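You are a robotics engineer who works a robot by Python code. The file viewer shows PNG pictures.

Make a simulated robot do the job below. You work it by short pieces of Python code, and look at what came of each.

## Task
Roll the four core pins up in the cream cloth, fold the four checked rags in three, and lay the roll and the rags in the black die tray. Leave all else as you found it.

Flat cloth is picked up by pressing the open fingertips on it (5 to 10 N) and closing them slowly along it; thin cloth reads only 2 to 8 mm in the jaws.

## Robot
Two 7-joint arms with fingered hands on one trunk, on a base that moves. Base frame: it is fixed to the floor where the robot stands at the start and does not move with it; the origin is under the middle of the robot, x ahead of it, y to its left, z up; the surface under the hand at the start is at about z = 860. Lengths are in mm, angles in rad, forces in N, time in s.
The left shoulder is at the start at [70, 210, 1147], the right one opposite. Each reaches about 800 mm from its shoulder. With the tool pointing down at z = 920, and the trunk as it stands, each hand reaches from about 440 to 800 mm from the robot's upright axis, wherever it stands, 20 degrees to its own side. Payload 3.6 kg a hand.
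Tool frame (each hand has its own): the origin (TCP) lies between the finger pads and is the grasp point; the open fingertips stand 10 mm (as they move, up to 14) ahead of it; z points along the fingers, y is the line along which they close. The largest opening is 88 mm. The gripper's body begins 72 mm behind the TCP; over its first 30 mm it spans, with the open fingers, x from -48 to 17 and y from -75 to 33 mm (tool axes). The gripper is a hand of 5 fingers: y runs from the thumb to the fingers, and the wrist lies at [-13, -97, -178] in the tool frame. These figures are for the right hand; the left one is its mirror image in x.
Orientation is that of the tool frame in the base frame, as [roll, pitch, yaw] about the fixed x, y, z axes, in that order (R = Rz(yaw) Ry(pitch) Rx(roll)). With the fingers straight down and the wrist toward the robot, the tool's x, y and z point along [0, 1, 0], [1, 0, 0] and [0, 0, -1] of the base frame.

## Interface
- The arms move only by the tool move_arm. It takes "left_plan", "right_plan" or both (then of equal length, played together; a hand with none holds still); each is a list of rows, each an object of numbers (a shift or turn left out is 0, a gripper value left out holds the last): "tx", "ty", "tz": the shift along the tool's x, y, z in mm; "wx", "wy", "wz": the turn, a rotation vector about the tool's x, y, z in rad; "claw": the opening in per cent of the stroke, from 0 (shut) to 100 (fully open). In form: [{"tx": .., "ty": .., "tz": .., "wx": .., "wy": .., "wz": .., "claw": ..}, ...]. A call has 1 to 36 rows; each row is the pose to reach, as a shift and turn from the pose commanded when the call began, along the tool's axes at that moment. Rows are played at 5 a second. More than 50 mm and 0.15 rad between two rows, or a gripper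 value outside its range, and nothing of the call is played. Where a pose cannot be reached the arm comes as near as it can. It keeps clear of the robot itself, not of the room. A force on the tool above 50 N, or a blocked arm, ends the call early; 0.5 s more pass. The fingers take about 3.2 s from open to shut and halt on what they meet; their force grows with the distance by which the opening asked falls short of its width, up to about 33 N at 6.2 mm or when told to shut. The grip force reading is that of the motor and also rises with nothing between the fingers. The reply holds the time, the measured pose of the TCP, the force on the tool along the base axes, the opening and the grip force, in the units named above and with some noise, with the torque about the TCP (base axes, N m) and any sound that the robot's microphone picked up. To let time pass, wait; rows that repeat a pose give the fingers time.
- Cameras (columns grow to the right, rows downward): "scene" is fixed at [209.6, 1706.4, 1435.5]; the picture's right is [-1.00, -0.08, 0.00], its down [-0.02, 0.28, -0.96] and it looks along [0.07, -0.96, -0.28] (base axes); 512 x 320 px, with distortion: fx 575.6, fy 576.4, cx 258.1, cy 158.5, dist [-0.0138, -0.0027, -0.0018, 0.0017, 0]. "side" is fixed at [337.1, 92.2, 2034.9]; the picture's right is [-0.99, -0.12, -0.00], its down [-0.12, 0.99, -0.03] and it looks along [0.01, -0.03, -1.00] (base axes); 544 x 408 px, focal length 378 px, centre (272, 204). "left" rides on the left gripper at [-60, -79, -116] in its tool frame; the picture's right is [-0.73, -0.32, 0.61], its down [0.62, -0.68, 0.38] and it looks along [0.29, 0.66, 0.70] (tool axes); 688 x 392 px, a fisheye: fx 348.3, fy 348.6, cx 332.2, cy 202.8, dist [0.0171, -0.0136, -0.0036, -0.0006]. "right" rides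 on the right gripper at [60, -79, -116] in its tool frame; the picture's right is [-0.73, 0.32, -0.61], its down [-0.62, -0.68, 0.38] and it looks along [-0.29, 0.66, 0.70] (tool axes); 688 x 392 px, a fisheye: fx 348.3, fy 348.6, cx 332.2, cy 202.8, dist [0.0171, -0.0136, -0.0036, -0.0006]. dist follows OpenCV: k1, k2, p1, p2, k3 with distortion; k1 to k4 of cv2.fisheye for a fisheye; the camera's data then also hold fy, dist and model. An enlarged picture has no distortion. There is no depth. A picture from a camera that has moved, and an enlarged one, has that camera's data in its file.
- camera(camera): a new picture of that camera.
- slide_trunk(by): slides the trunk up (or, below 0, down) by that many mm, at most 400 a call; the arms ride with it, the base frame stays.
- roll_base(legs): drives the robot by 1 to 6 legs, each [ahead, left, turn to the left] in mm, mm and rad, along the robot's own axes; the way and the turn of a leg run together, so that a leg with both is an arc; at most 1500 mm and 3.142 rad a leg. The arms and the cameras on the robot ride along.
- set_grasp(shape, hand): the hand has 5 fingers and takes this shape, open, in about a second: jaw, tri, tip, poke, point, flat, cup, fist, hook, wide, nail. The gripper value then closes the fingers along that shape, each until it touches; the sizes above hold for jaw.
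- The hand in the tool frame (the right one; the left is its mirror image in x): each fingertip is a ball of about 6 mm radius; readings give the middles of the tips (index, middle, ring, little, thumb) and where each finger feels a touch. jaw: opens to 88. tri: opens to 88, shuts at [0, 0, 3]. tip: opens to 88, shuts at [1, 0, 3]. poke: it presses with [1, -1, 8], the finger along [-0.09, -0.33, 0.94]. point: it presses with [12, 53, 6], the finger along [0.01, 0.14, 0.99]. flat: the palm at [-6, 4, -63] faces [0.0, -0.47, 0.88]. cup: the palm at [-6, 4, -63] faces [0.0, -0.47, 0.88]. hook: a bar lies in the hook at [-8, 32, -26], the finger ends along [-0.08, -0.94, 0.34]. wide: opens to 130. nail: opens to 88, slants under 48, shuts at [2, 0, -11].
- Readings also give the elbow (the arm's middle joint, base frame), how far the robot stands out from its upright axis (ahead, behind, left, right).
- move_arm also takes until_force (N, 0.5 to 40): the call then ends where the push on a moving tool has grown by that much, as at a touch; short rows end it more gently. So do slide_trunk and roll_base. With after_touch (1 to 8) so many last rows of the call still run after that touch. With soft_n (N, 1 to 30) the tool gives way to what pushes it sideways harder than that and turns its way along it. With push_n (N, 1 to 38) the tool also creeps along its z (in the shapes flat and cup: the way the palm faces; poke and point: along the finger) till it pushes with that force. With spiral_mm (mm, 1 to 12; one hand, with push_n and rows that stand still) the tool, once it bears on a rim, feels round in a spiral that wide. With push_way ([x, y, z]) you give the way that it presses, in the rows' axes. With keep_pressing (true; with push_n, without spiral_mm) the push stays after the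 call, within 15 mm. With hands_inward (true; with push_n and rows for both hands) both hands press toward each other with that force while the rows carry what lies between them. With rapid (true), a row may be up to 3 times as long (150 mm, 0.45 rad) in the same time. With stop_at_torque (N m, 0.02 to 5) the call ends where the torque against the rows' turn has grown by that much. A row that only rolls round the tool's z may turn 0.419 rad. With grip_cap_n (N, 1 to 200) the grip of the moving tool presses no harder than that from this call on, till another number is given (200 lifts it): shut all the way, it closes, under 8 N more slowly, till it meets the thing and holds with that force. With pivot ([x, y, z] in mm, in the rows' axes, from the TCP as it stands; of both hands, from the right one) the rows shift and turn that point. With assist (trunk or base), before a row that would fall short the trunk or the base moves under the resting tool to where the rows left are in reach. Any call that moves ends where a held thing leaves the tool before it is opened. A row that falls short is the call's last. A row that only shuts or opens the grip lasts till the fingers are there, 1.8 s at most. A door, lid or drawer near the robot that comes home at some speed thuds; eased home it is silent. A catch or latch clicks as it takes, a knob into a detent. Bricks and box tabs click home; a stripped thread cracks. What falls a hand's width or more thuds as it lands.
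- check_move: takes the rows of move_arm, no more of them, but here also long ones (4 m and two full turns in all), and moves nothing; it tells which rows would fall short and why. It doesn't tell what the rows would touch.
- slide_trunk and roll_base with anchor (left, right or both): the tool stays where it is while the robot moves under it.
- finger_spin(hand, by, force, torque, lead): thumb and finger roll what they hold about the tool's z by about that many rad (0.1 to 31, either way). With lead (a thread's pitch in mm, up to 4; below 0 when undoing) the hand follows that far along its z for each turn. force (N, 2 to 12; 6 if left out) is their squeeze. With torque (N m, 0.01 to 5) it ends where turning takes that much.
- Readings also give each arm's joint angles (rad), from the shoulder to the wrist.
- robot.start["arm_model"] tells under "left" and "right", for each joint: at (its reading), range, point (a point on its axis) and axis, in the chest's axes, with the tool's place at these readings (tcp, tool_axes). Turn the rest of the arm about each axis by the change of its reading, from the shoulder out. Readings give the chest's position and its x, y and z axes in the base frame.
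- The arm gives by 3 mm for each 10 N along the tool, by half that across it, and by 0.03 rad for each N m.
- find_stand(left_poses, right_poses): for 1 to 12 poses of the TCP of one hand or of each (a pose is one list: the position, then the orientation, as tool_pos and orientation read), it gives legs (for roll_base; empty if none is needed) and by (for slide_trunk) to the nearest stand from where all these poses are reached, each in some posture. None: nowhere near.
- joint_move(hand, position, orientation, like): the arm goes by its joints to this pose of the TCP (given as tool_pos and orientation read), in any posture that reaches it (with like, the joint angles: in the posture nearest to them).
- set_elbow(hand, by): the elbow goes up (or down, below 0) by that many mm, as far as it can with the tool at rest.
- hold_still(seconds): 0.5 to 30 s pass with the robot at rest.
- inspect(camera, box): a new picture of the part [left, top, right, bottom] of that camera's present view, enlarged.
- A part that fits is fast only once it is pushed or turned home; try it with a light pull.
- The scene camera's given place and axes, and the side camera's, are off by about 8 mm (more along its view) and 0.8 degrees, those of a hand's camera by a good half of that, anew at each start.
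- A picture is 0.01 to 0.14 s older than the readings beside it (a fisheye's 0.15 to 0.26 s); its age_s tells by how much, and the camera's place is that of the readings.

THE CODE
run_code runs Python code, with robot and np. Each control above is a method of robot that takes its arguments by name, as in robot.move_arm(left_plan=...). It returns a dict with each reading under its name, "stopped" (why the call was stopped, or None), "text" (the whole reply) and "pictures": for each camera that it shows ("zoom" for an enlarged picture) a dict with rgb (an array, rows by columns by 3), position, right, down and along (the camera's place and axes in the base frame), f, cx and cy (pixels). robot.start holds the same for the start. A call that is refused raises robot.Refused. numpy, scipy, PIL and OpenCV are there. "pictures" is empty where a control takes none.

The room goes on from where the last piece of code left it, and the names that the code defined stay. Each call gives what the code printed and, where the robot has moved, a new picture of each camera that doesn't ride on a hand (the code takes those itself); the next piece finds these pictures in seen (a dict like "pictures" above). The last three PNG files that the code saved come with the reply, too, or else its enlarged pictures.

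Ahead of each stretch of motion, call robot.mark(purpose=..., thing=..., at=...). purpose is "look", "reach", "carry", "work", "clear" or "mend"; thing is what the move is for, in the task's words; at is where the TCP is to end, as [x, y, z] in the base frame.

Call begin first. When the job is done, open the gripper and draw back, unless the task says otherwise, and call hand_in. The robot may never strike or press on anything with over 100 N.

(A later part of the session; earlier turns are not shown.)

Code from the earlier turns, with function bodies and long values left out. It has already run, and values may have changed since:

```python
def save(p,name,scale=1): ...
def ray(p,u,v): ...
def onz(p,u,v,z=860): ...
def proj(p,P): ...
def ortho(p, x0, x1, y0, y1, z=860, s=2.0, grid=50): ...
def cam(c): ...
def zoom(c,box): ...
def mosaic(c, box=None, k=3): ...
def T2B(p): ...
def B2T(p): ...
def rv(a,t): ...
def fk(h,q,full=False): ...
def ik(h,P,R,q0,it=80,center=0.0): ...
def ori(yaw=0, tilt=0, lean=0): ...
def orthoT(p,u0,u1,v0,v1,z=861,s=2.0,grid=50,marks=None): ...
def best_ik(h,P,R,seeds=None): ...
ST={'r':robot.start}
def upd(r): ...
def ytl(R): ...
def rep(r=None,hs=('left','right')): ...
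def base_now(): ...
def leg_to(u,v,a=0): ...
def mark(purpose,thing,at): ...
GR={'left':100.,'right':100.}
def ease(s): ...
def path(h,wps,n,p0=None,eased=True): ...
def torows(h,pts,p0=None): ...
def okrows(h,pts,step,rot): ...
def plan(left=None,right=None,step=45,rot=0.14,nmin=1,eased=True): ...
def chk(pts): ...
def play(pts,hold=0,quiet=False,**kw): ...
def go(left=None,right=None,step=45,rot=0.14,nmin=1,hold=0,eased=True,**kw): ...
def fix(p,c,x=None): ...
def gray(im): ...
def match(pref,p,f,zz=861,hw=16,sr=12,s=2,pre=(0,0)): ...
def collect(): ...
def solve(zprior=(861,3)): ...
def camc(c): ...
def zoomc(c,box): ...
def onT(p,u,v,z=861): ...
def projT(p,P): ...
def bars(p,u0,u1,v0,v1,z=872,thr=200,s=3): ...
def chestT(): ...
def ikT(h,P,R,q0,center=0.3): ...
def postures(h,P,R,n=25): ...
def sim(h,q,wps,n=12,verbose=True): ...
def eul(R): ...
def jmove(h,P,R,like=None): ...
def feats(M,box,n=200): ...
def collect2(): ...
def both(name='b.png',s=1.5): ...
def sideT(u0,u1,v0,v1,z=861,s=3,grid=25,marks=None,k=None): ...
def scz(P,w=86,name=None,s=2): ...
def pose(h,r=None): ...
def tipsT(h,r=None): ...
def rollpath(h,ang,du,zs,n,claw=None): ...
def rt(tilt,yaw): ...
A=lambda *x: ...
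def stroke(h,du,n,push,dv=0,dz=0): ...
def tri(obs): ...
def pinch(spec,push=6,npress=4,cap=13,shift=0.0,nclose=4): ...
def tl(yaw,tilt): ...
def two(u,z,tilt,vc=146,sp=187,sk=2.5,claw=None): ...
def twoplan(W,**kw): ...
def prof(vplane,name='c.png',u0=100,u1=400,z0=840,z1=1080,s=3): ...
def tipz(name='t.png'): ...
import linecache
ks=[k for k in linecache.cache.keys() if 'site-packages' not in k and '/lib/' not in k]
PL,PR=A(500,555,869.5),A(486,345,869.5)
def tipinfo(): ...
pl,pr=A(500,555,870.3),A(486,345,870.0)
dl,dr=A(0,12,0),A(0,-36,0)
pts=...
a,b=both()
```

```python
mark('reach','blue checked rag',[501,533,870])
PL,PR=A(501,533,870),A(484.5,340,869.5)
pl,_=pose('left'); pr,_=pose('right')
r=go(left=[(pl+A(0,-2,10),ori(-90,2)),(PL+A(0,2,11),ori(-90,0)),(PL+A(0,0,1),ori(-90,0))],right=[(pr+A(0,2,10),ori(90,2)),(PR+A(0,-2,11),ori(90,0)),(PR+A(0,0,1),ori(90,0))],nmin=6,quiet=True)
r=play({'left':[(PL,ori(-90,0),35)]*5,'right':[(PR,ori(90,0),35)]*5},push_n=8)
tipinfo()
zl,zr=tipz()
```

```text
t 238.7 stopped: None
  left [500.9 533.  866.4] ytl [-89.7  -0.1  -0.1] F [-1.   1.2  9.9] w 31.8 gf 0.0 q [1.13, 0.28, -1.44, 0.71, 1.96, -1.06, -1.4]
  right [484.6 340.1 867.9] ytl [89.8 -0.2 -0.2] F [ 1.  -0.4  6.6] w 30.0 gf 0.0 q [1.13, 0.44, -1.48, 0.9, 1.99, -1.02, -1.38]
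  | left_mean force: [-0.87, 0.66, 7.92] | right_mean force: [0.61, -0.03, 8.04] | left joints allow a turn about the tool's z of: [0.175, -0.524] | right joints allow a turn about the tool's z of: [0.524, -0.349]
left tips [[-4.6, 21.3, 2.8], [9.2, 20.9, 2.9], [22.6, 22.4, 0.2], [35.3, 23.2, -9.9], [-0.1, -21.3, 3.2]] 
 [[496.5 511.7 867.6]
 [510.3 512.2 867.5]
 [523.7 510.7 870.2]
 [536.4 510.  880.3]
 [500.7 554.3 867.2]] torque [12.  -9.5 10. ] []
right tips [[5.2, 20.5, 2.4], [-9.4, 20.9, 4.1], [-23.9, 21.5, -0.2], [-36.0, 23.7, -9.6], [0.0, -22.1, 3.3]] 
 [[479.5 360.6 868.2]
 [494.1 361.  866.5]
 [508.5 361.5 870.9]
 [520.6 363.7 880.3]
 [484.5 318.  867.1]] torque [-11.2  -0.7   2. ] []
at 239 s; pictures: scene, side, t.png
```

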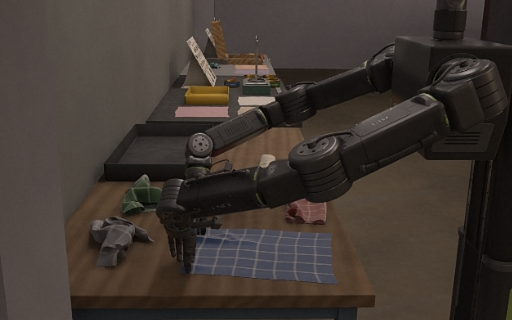

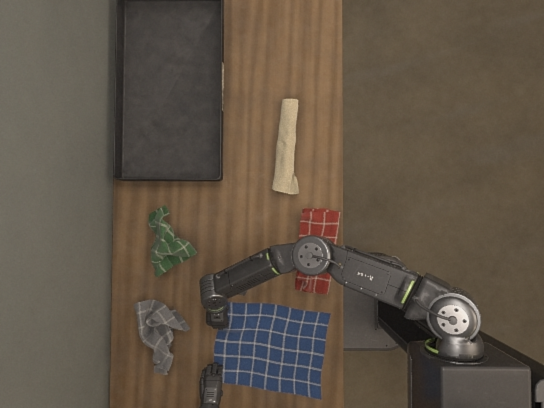

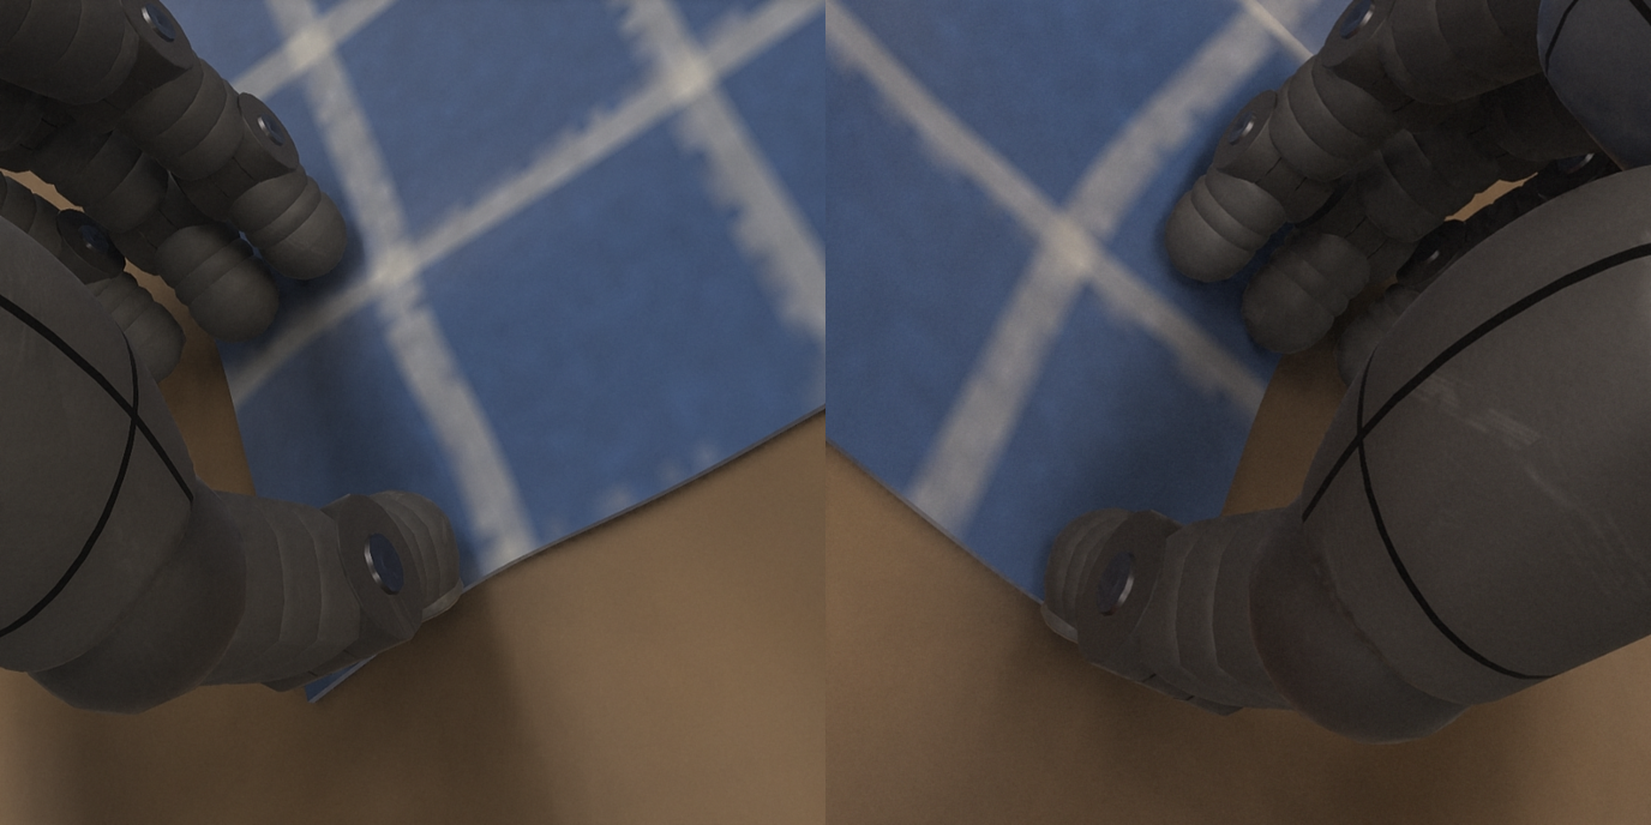

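```python
def closep(spec,push=8,cap=14,shift=0.8,nclose=6,npress=0):
    return pinch(spec,push=push,npress=npress,cap=cap,shift=shift,nclose=nclose)
pl,_=pose('left'); pr,_=pose('right')
r=closep({'left':(pl,ori(-90,0.3)),'right':(pr-A(0,0,0.4),ori(90,0.5))},npress=1)
tipinfo()
zl,zr=tipz()
```

```text
t 240.2 stopped: stopped in row 5 (right hand): the held thing left the tool; the commanded pose is now the measured one
  left [501.6 527.9 869.7] ytl [-90.2  -0.1   0.2] F [-0.2 -0.9  1.7] w 14.1 gf 13.9 q [1.13, 0.28, -1.43, 0.72, 1.95, -1.05, -1.4]
  right [484.7 345.7 868.1] ytl [90.3  0.3  0.4] F [0.5 0.6 4.2] w 11.2 gf 12.2 q [1.13, 0.42, -1.48, 0.89, 1.98, -1.03, -1.37]
  | left joints allow a turn about the tool's z of: [0.175, -0.524] | right joints allow a turn about the tool's z of: [0.524, -0.349] | stopped in row 5 (right hand): the held thing left the tool; the commanded pose is now the measured one
t 241.9 stopped: None
  left [501.4 527.9 867.2] ytl [-90.2  -0.3   0.4] F [ 1.2 -1.8  8.1] w 8.5 gf 14.3 q [1.13, 0.28, -1.43, 0.71, 1.95, -1.05, -1.41]
  right [484.3 347.1 867.1] ytl [90.3  0.2  0.3] F [-1.5  3.1  7.7] w 0.0 gf 13.6 q [1.13, 0.41, -1.48, 0.88, 1.98, -1.03, -1.38]
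  | left_mean force: [0.62, -1.56, 7.92] | right_mean force: [-0.89, 2.89, 7.74] | left joints allow a turn about the tool's z of: [0.175, -0.524] | right joints allow a turn about the tool's z of: [0.524, -0.349]
left tips [[-6.4, 10.9, 3.1], [9.2, 10.5, 3.5], [22.4, 5.4, -0.5], [35.8, 6.5, -9.9], [-2.3, -1.3, -0.8]] 
 [[495.  517.  867.3]
 [510.6 517.4 867. ]
 [523.7 522.5 871.1]
 [537.1 521.4 880.6]
 [499.1 529.2 871.2]] torque [-12.7  -5.6   1. ] []
right tips [[4.0, 2.0, 2.9], [-8.9, 4.6, 2.8], [-23.8, -0.4, -0.8], [-36.1, -0.2, -11.4], [-3.4, 2.4, 1.1]] 
 [[480.3 349.1 867.3]
 [493.2 351.7 867.3]
 [508.1 346.8 870.9]
 [520.4 347.1 881.4]
 [487.7 349.5 869.1]] torque [ 2.9 -1.3  6. ] []
at 243 s; pictures: scene, side, t.png
```

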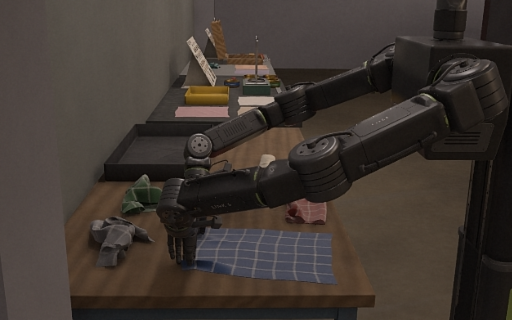

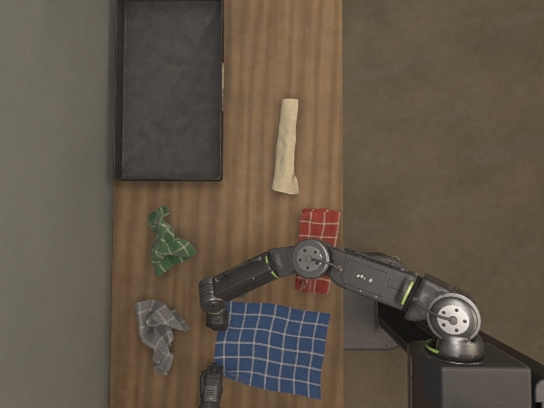

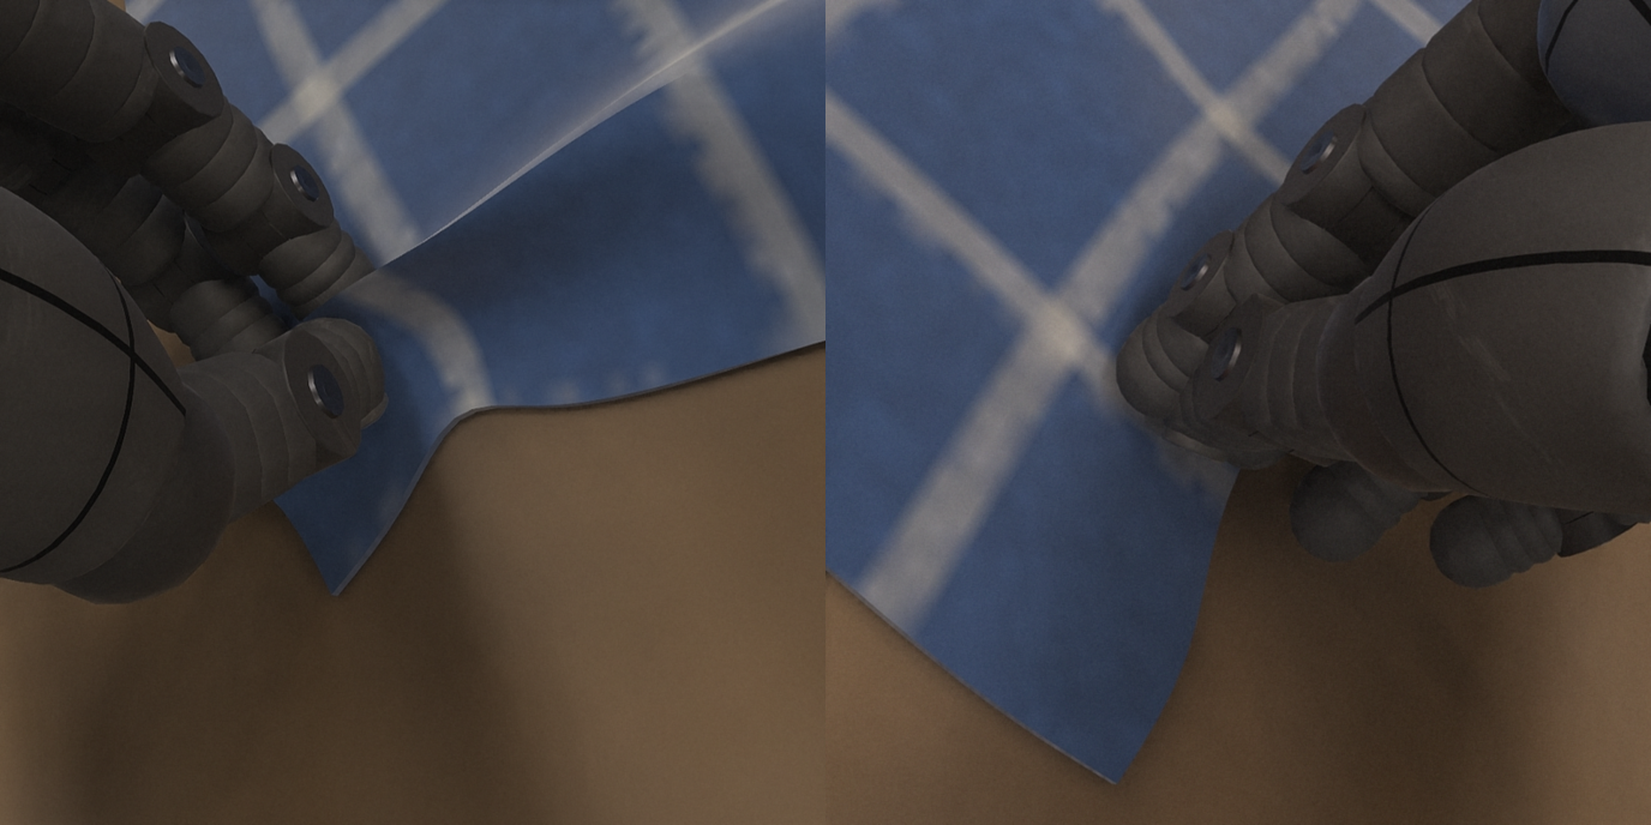

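```python
a,b=both()
save(np.hstack([orthoT(a,440,540,490,610,z=862,s=4,grid=10),orthoT(b,440,540,290,410,z=862,s=4,grid=10)]),'o.png')
```

```text
at 246 s; pictures: b.png, o.png
```

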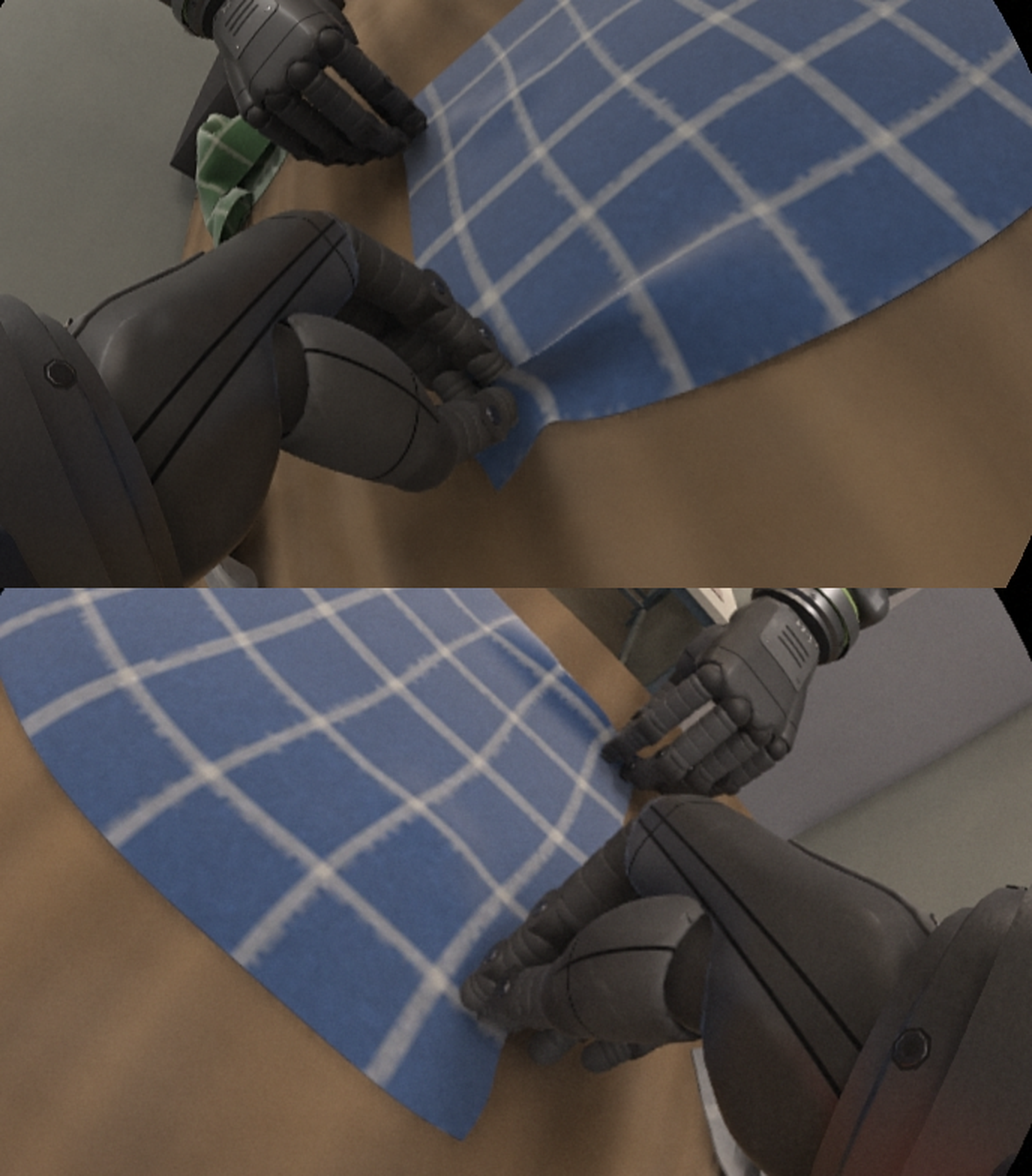

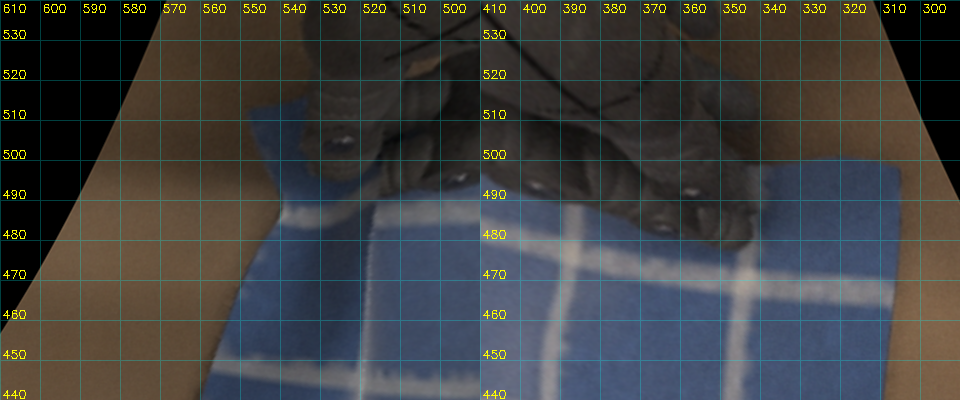

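```python
def pinch2(spec,push=9,npress=4,cap=14,shift=0.85,nclose=7,sink=1.5,dtilt=-1.0):
    pts={}
    for h,(P,R) in spec.items():
        P=np.array(P,float); c0=GR[h]
        y=R[:,1].copy(); y[2]=0; y/=np.linalg.norm(y)
        ax=np.cross([0,0,1.],y)
        pts[h]=[(P,R,c0)]*npress+[(P+y*shift*c0*0.44*k/nclose-A(0,0,sink*k/nclose),rv(ax,np.radians(dtilt*k/nclose))@R,c0*(1-k/nclose)) for k in range(1,nclose+1)]
    r=play(pts,hold=2,push_n=push,grip_cap_n=cap)
    for i in range(2):
        if r['stopped'] is None: break
        r=upd(robot.move_arm(**{h+'_plan':[{'claw':0}]*3 for h in spec},push_n=push)); rep(r,tuple(spec))
    return r
print(ytl(rv(np.cross([0,0,1.],ori(90)[:,1]),np.radians(-1))@ori(90)))
mark('mend','blue checked rag',[484,340,870])
pr,Rr=pose('right'); PR=A(484,340,869.5); R=ori(90,-1)
pts={'right':[(pr+A(0,0,7),Rr,0),(pr+A(0,-1,13),R,8),(pr+A(0,-3,14),R,16),(pr+A(0,-5,14),R,24),(PR+A(0,0,12),R,32),(PR+A(0,0,11),R,39),(PR+A(0,0,9),R,45),(PR+A(0,0,5),R,45),(PR+A(0,0,2),R,45)]}
r=play(pts)
r=pinch2({'right':(PR,R)})
tipinfo(); zl,zr=tipz()
```

```text
[90. -1.  0.]
t 248.4 stopped: None
  right [484.1 338.2 871.3] ytl [89.8 -0.7  0.3] F [0.2 0.6 0.2] w 36.4 gf 0.1 q [1.12, 0.44, -1.45, 0.9, 1.98, -1.04, -1.39]
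  | right joints allow a turn about the tool's z of: [0.524, -0.349]
t 251.7 stopped: None
  right [484.9 357.6 864.1] ytl [90.2 -2.2 -0.4] F [-0.5 -1.9 11.8] w 9.0 gf 13.8 q [1.1, 0.4, -1.43, 0.87, 1.98, -1.03, -1.4]
  | left_mean force: [-0.17, 0.02, 8.35] | right_mean force: [0.59, -1.76, 10.47] | right joints allow a turn about the tool's z of: [0.524, -0.349]
left tips [[-6.4, 10.9, 3.1], [8.8, 10.2, 3.2], [22.4, 5.4, -0.5], [35.8, 6.5, -9.9], [-2.3, -1.3, -0.8]] 
 [[494.5 517.4 867.2]
 [509.7 518.  867.2]
 [523.3 522.8 870.9]
 [536.6 521.7 880.4]
 [498.6 529.6 871.1]] torque [-10.7  -5.8   3. ] []
right tips [[4.8, 8.6, 1.9], [-8.7, 6.8, 1.5], [-22.8, 5.0, 0.2], [-36.7, 6.9, -9.8], [1.9, -2.7, 0.3]] 
 [[480.1 366.2 867.2]
 [493.6 364.5 867.6]
 [507.7 362.7 869. ]
 [521.5 364.2 879.1]
 [483.  354.9 868.4]] torque [5.4 3.4 0. ] []
at 252 s; pictures: scene, side, t.png
```

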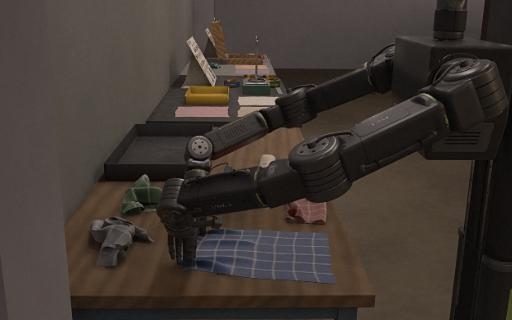

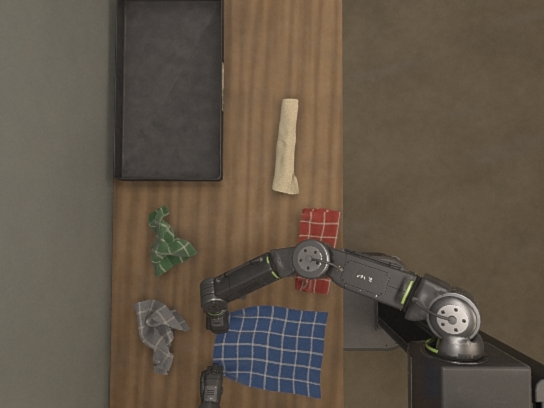

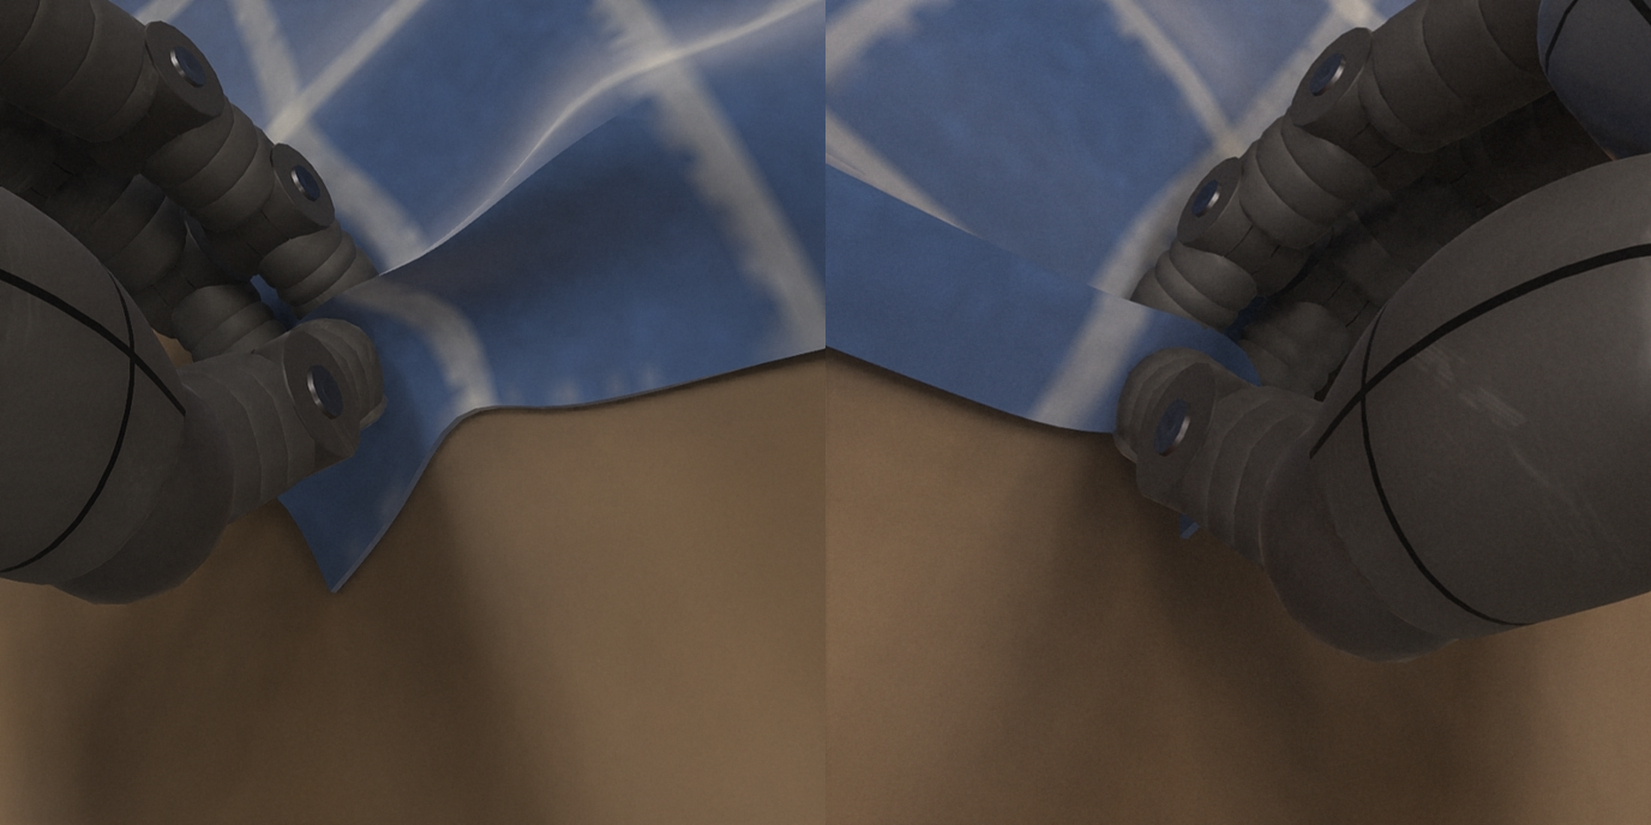

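```python
save(sideT(130,560,290,640,s=2.2,grid=25),'s.png')
a,b=both()
print(pose('left')[0],pose('right')[0])
```

```text
[500.9 528.3 867.1] [484.9 357.6 864.1]
at 252 s; pictures: s.png, b.png
```

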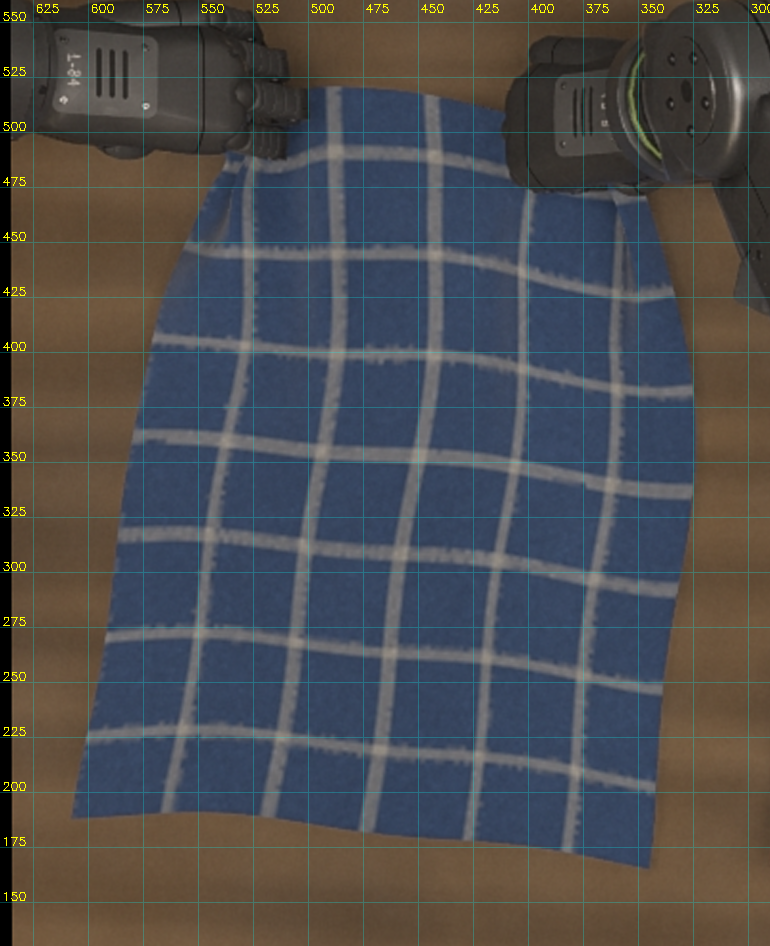

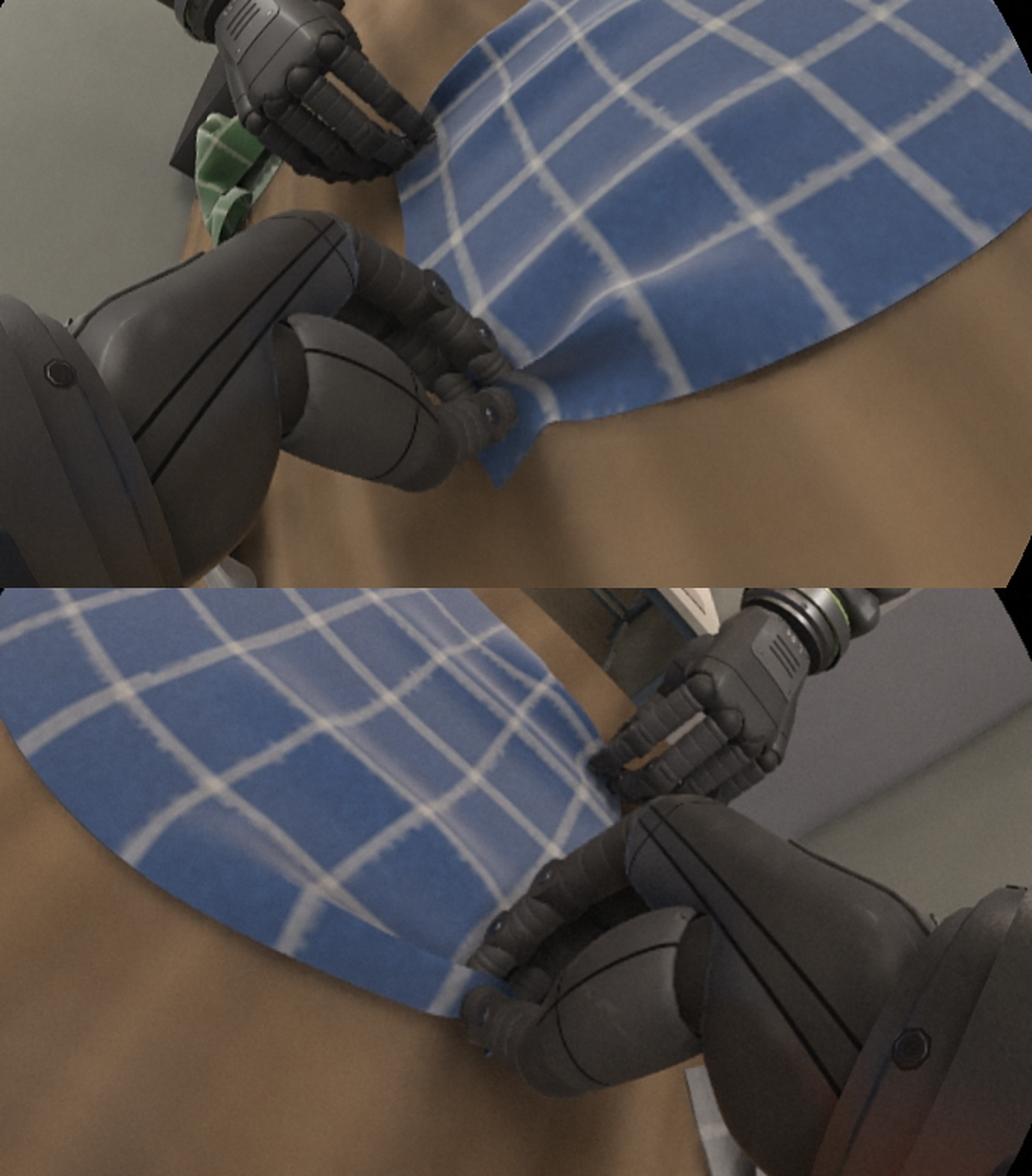

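```python
def zf(O,ang,sp):
    Rz=rv([0,0,1],np.radians(ang)); O=A(O[0],O[1],0)
    def f(x,z,tilt,dy=0,sk=0,claw=None,s=None):
        s=s or sp
        return ((O+Rz@A(x+sk,dy+s/2,0)+A(0,0,z),Rz@rt(tilt,-90),claw),(O+Rz@A(x-sk,dy-s/2,0)+A(0,0,z),Rz@rt(tilt,90),claw))
    return f
fb=zf((181,474),-5.6,174)
print(fb(313,868,0)[0][0],fb(313,868,0)[1][0])
W=[fb(305,885,-2,s=171.5),fb(250,950,-8,s=173),fb(170,1008,-5),fb(62,1010,8)]
pts=twoplan(W,step=30); print(len(pts['left']))
c=chk(pts)
if 'every row' in c['text']:
    mark('work','blue checked rag: fold in three',W[-1][0][0])
    r=play(pts)
    prof(598); a,b=both()
```

```text
[501. 530. 868.] [484.  356.9 868. ]
15
check: every row is in reach
left fingertips at the last pose, as now bent (base frame): [[179.0, 569.0, 1007.0], [194.0, 570.0, 1005.0], [208.0, 575.0, 1006.0], [223.0, 574.0, 1014.0], [184.0, 581.0, 1011.0]]
right fingertips at the last pose, as now bent (base frame): [[183.0, 414.0, 1009.0], [197.0, 413.0, 1007.0], [211.0, 412.0, 1007.0], [225.0, 414.0, 1015.0], [186.0, 403.0, 1011.0]]
t 255.5 stopped: None
  left [ 251.3  554.2 1009.7] ytl [-95.4   0.   -8.1] F [-0.5 -0.   0.6] w 4.6 gf 14.0 q [1.28, 0.99, -1.53, 2.17, 1.78, -1.0, -0.58]
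  right [ 234.7  382.  1011.1] ytl [84.2  0.   8.3] F [ 0.5  0.5 -0.9] w 2.2 gf 14.6 q [1.33, 0.98, -1.61, 2.3, 1.57, -0.86, -0.19]
  | left joints allow a turn about the tool's z of: [2.618, -1.047] | right joints allow a turn about the tool's z of: [0.698, -2.967]
at 256 s; pictures: scene, side, c.png, b.png
```

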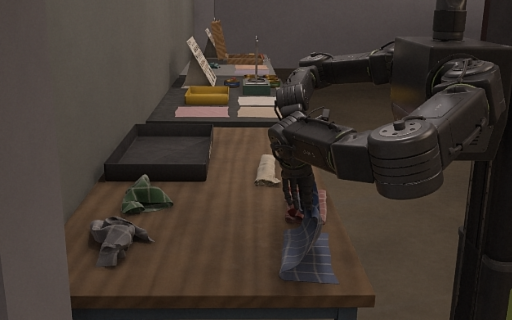

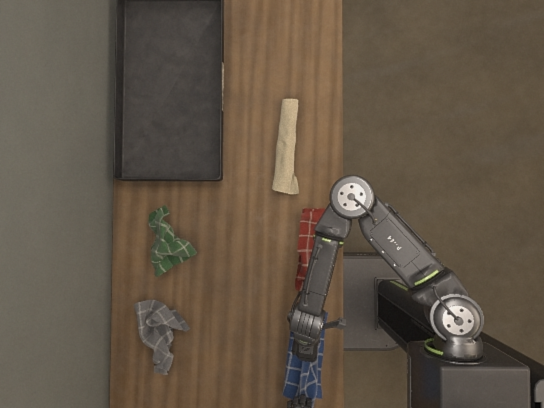

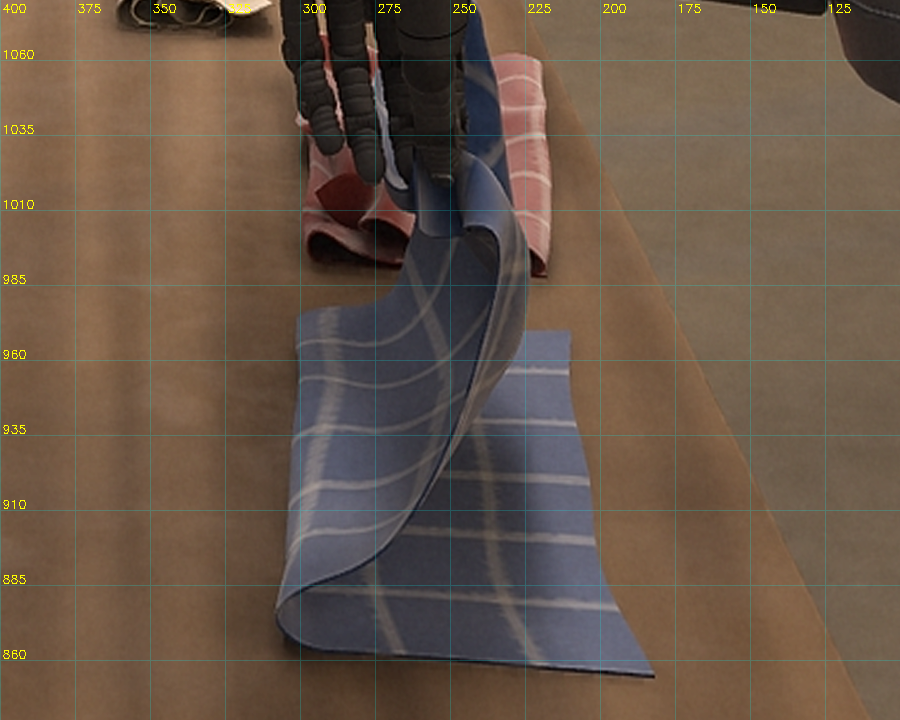

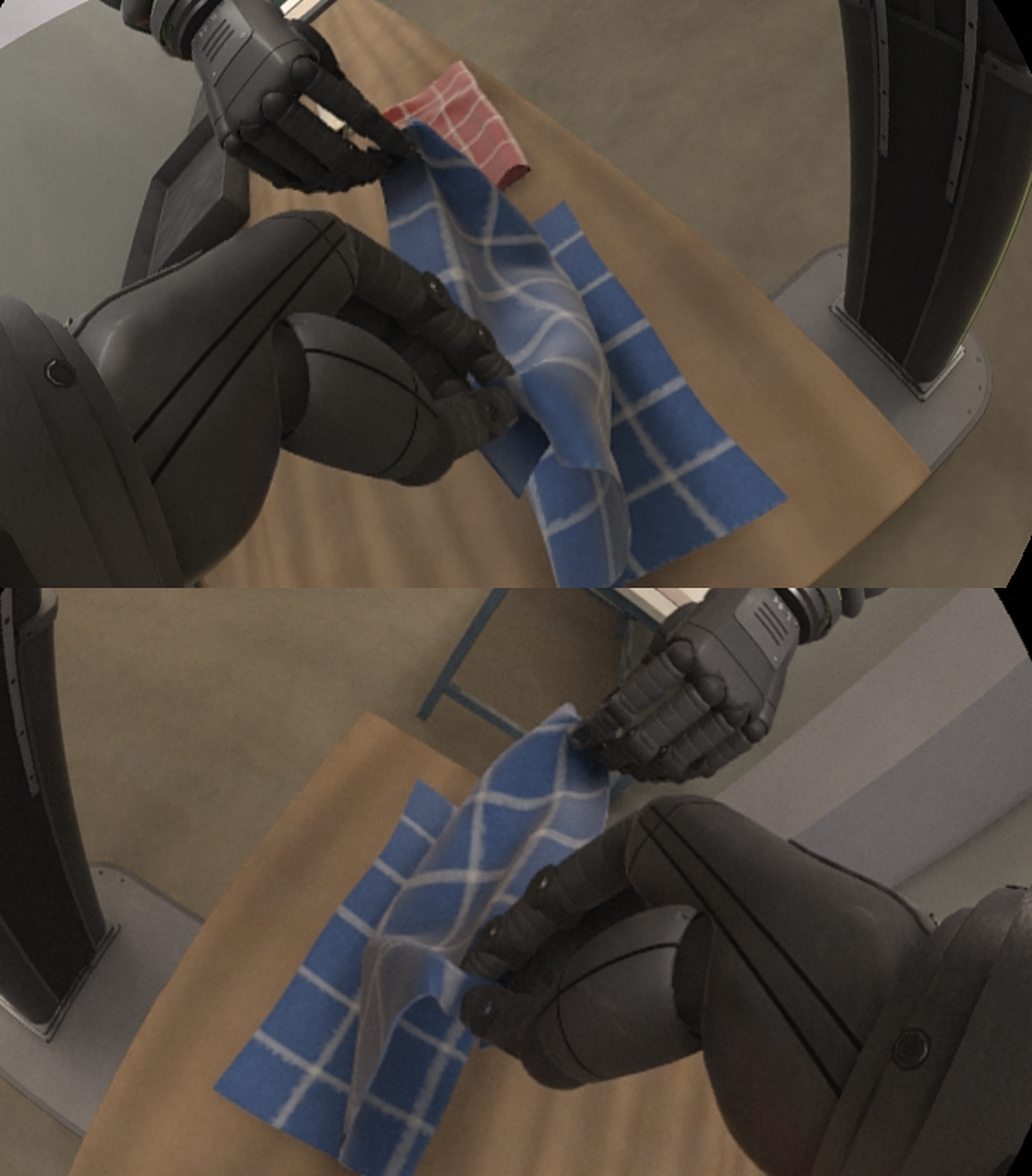

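```python
def loc(P,O=(181,474),ang=-5.6): return rv([0,0,1],-np.radians(ang))@(np.array(P)-A(O[0],O[1],0))
print(loc(onT(b,215/1.5,(1088-588)/1.5,861)),loc(onT(b,341/1.5,(1158-588)/1.5,868)),loc(onT(a,788/1.5,497/1.5,861)))
save(sideT(140,360,320,630,s=3,grid=25),'s.png')
zl,zr=tipz()
```

```text
[   0.9 -132.3  861. ] [  72.6 -130.5  868. ] [ -9.6 135.2 861. ]
at 256 s; pictures: s.png, t.png
```

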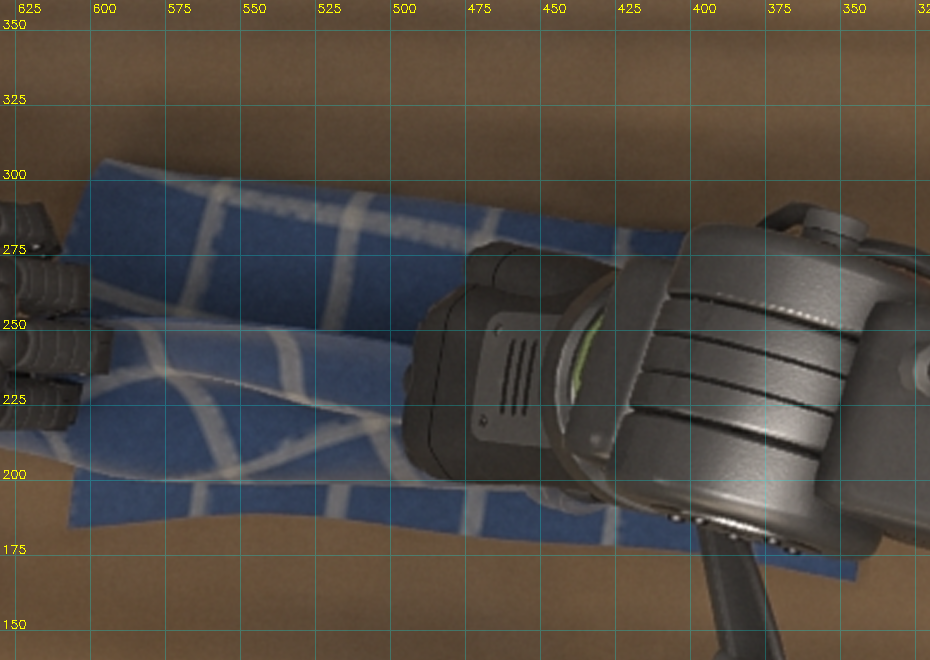

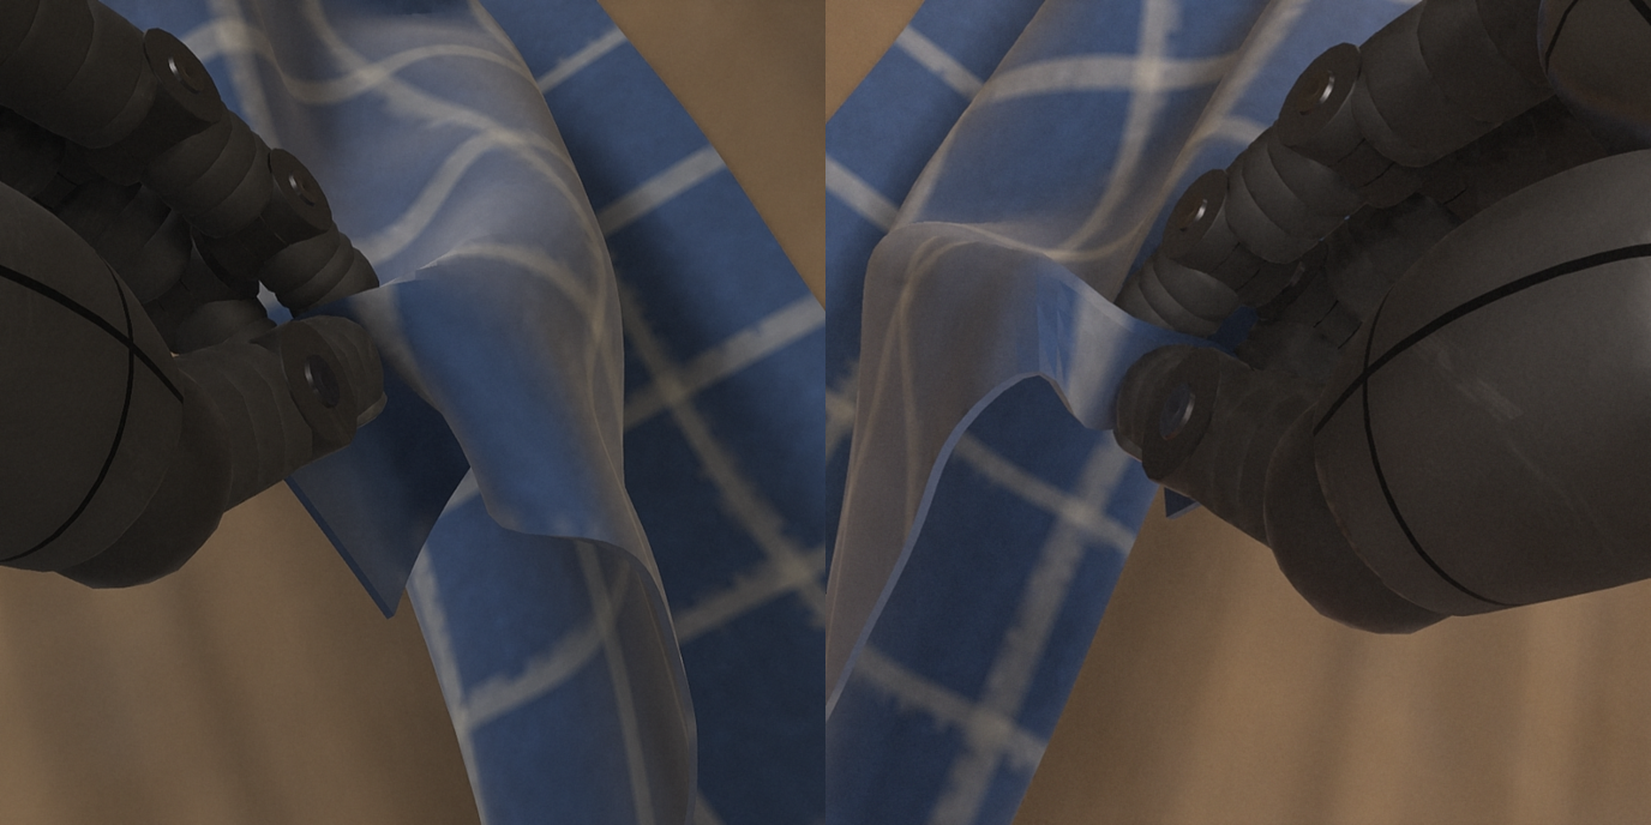

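```python
W=[fb(30,984,17,sk=-2),fb(12,950,21,sk=-2),fb(53,915,10),fb(99,886,0)]
pts=twoplan(W,step=20); print(len(pts['left']))
c=chk(pts)
if 'every row' in c['text']:
    mark('work','blue checked rag: fold in three',W[-1][0][0])
    r=play(pts)
    prof(598,z1=980); a,b=both()
    save(sideT(140,360,320,630,s=3,grid=25),'s.png')
```

```text
14
check: every row is in reach
left fingertips at the last pose, as now bent (base frame): [[218.0, 570.0, 882.0], [232.0, 574.0, 884.0], [246.0, 579.0, 886.0], [259.0, 577.0, 896.0], [221.0, 581.0, 886.0]]
right fingertips at the last pose, as now bent (base frame): [[219.0, 413.0, 882.0], [234.0, 411.0, 884.0], [248.0, 408.0, 886.0], [261.0, 410.0, 896.0], [224.0, 404.0, 886.0]]
t 258.9 stopped: None
  left [288.3 551.2 886.5] ytl [-96.    0.3   0. ] F [-0.8 -0.2  0.4] w 4.6 gf 13.9 q [1.07, 0.88, -1.63, 1.92, 1.56, -0.77, -0.8]
  right [271.4 377.6 886.2] ytl [84.6  0.1 -0.2] F [-0.4  0.6  0.3] w 2.2 gf 14.1 q [1.11, 0.88, -1.74, 2.05, 1.25, -0.64, -0.33]
  | left joints allow a turn about the tool's z of: [2.967, -1.571] | right joints allow a turn about the tool's z of: [1.222, -3.316]
at 259 s; pictures: scene, side, c.png, b.png, s.png
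```

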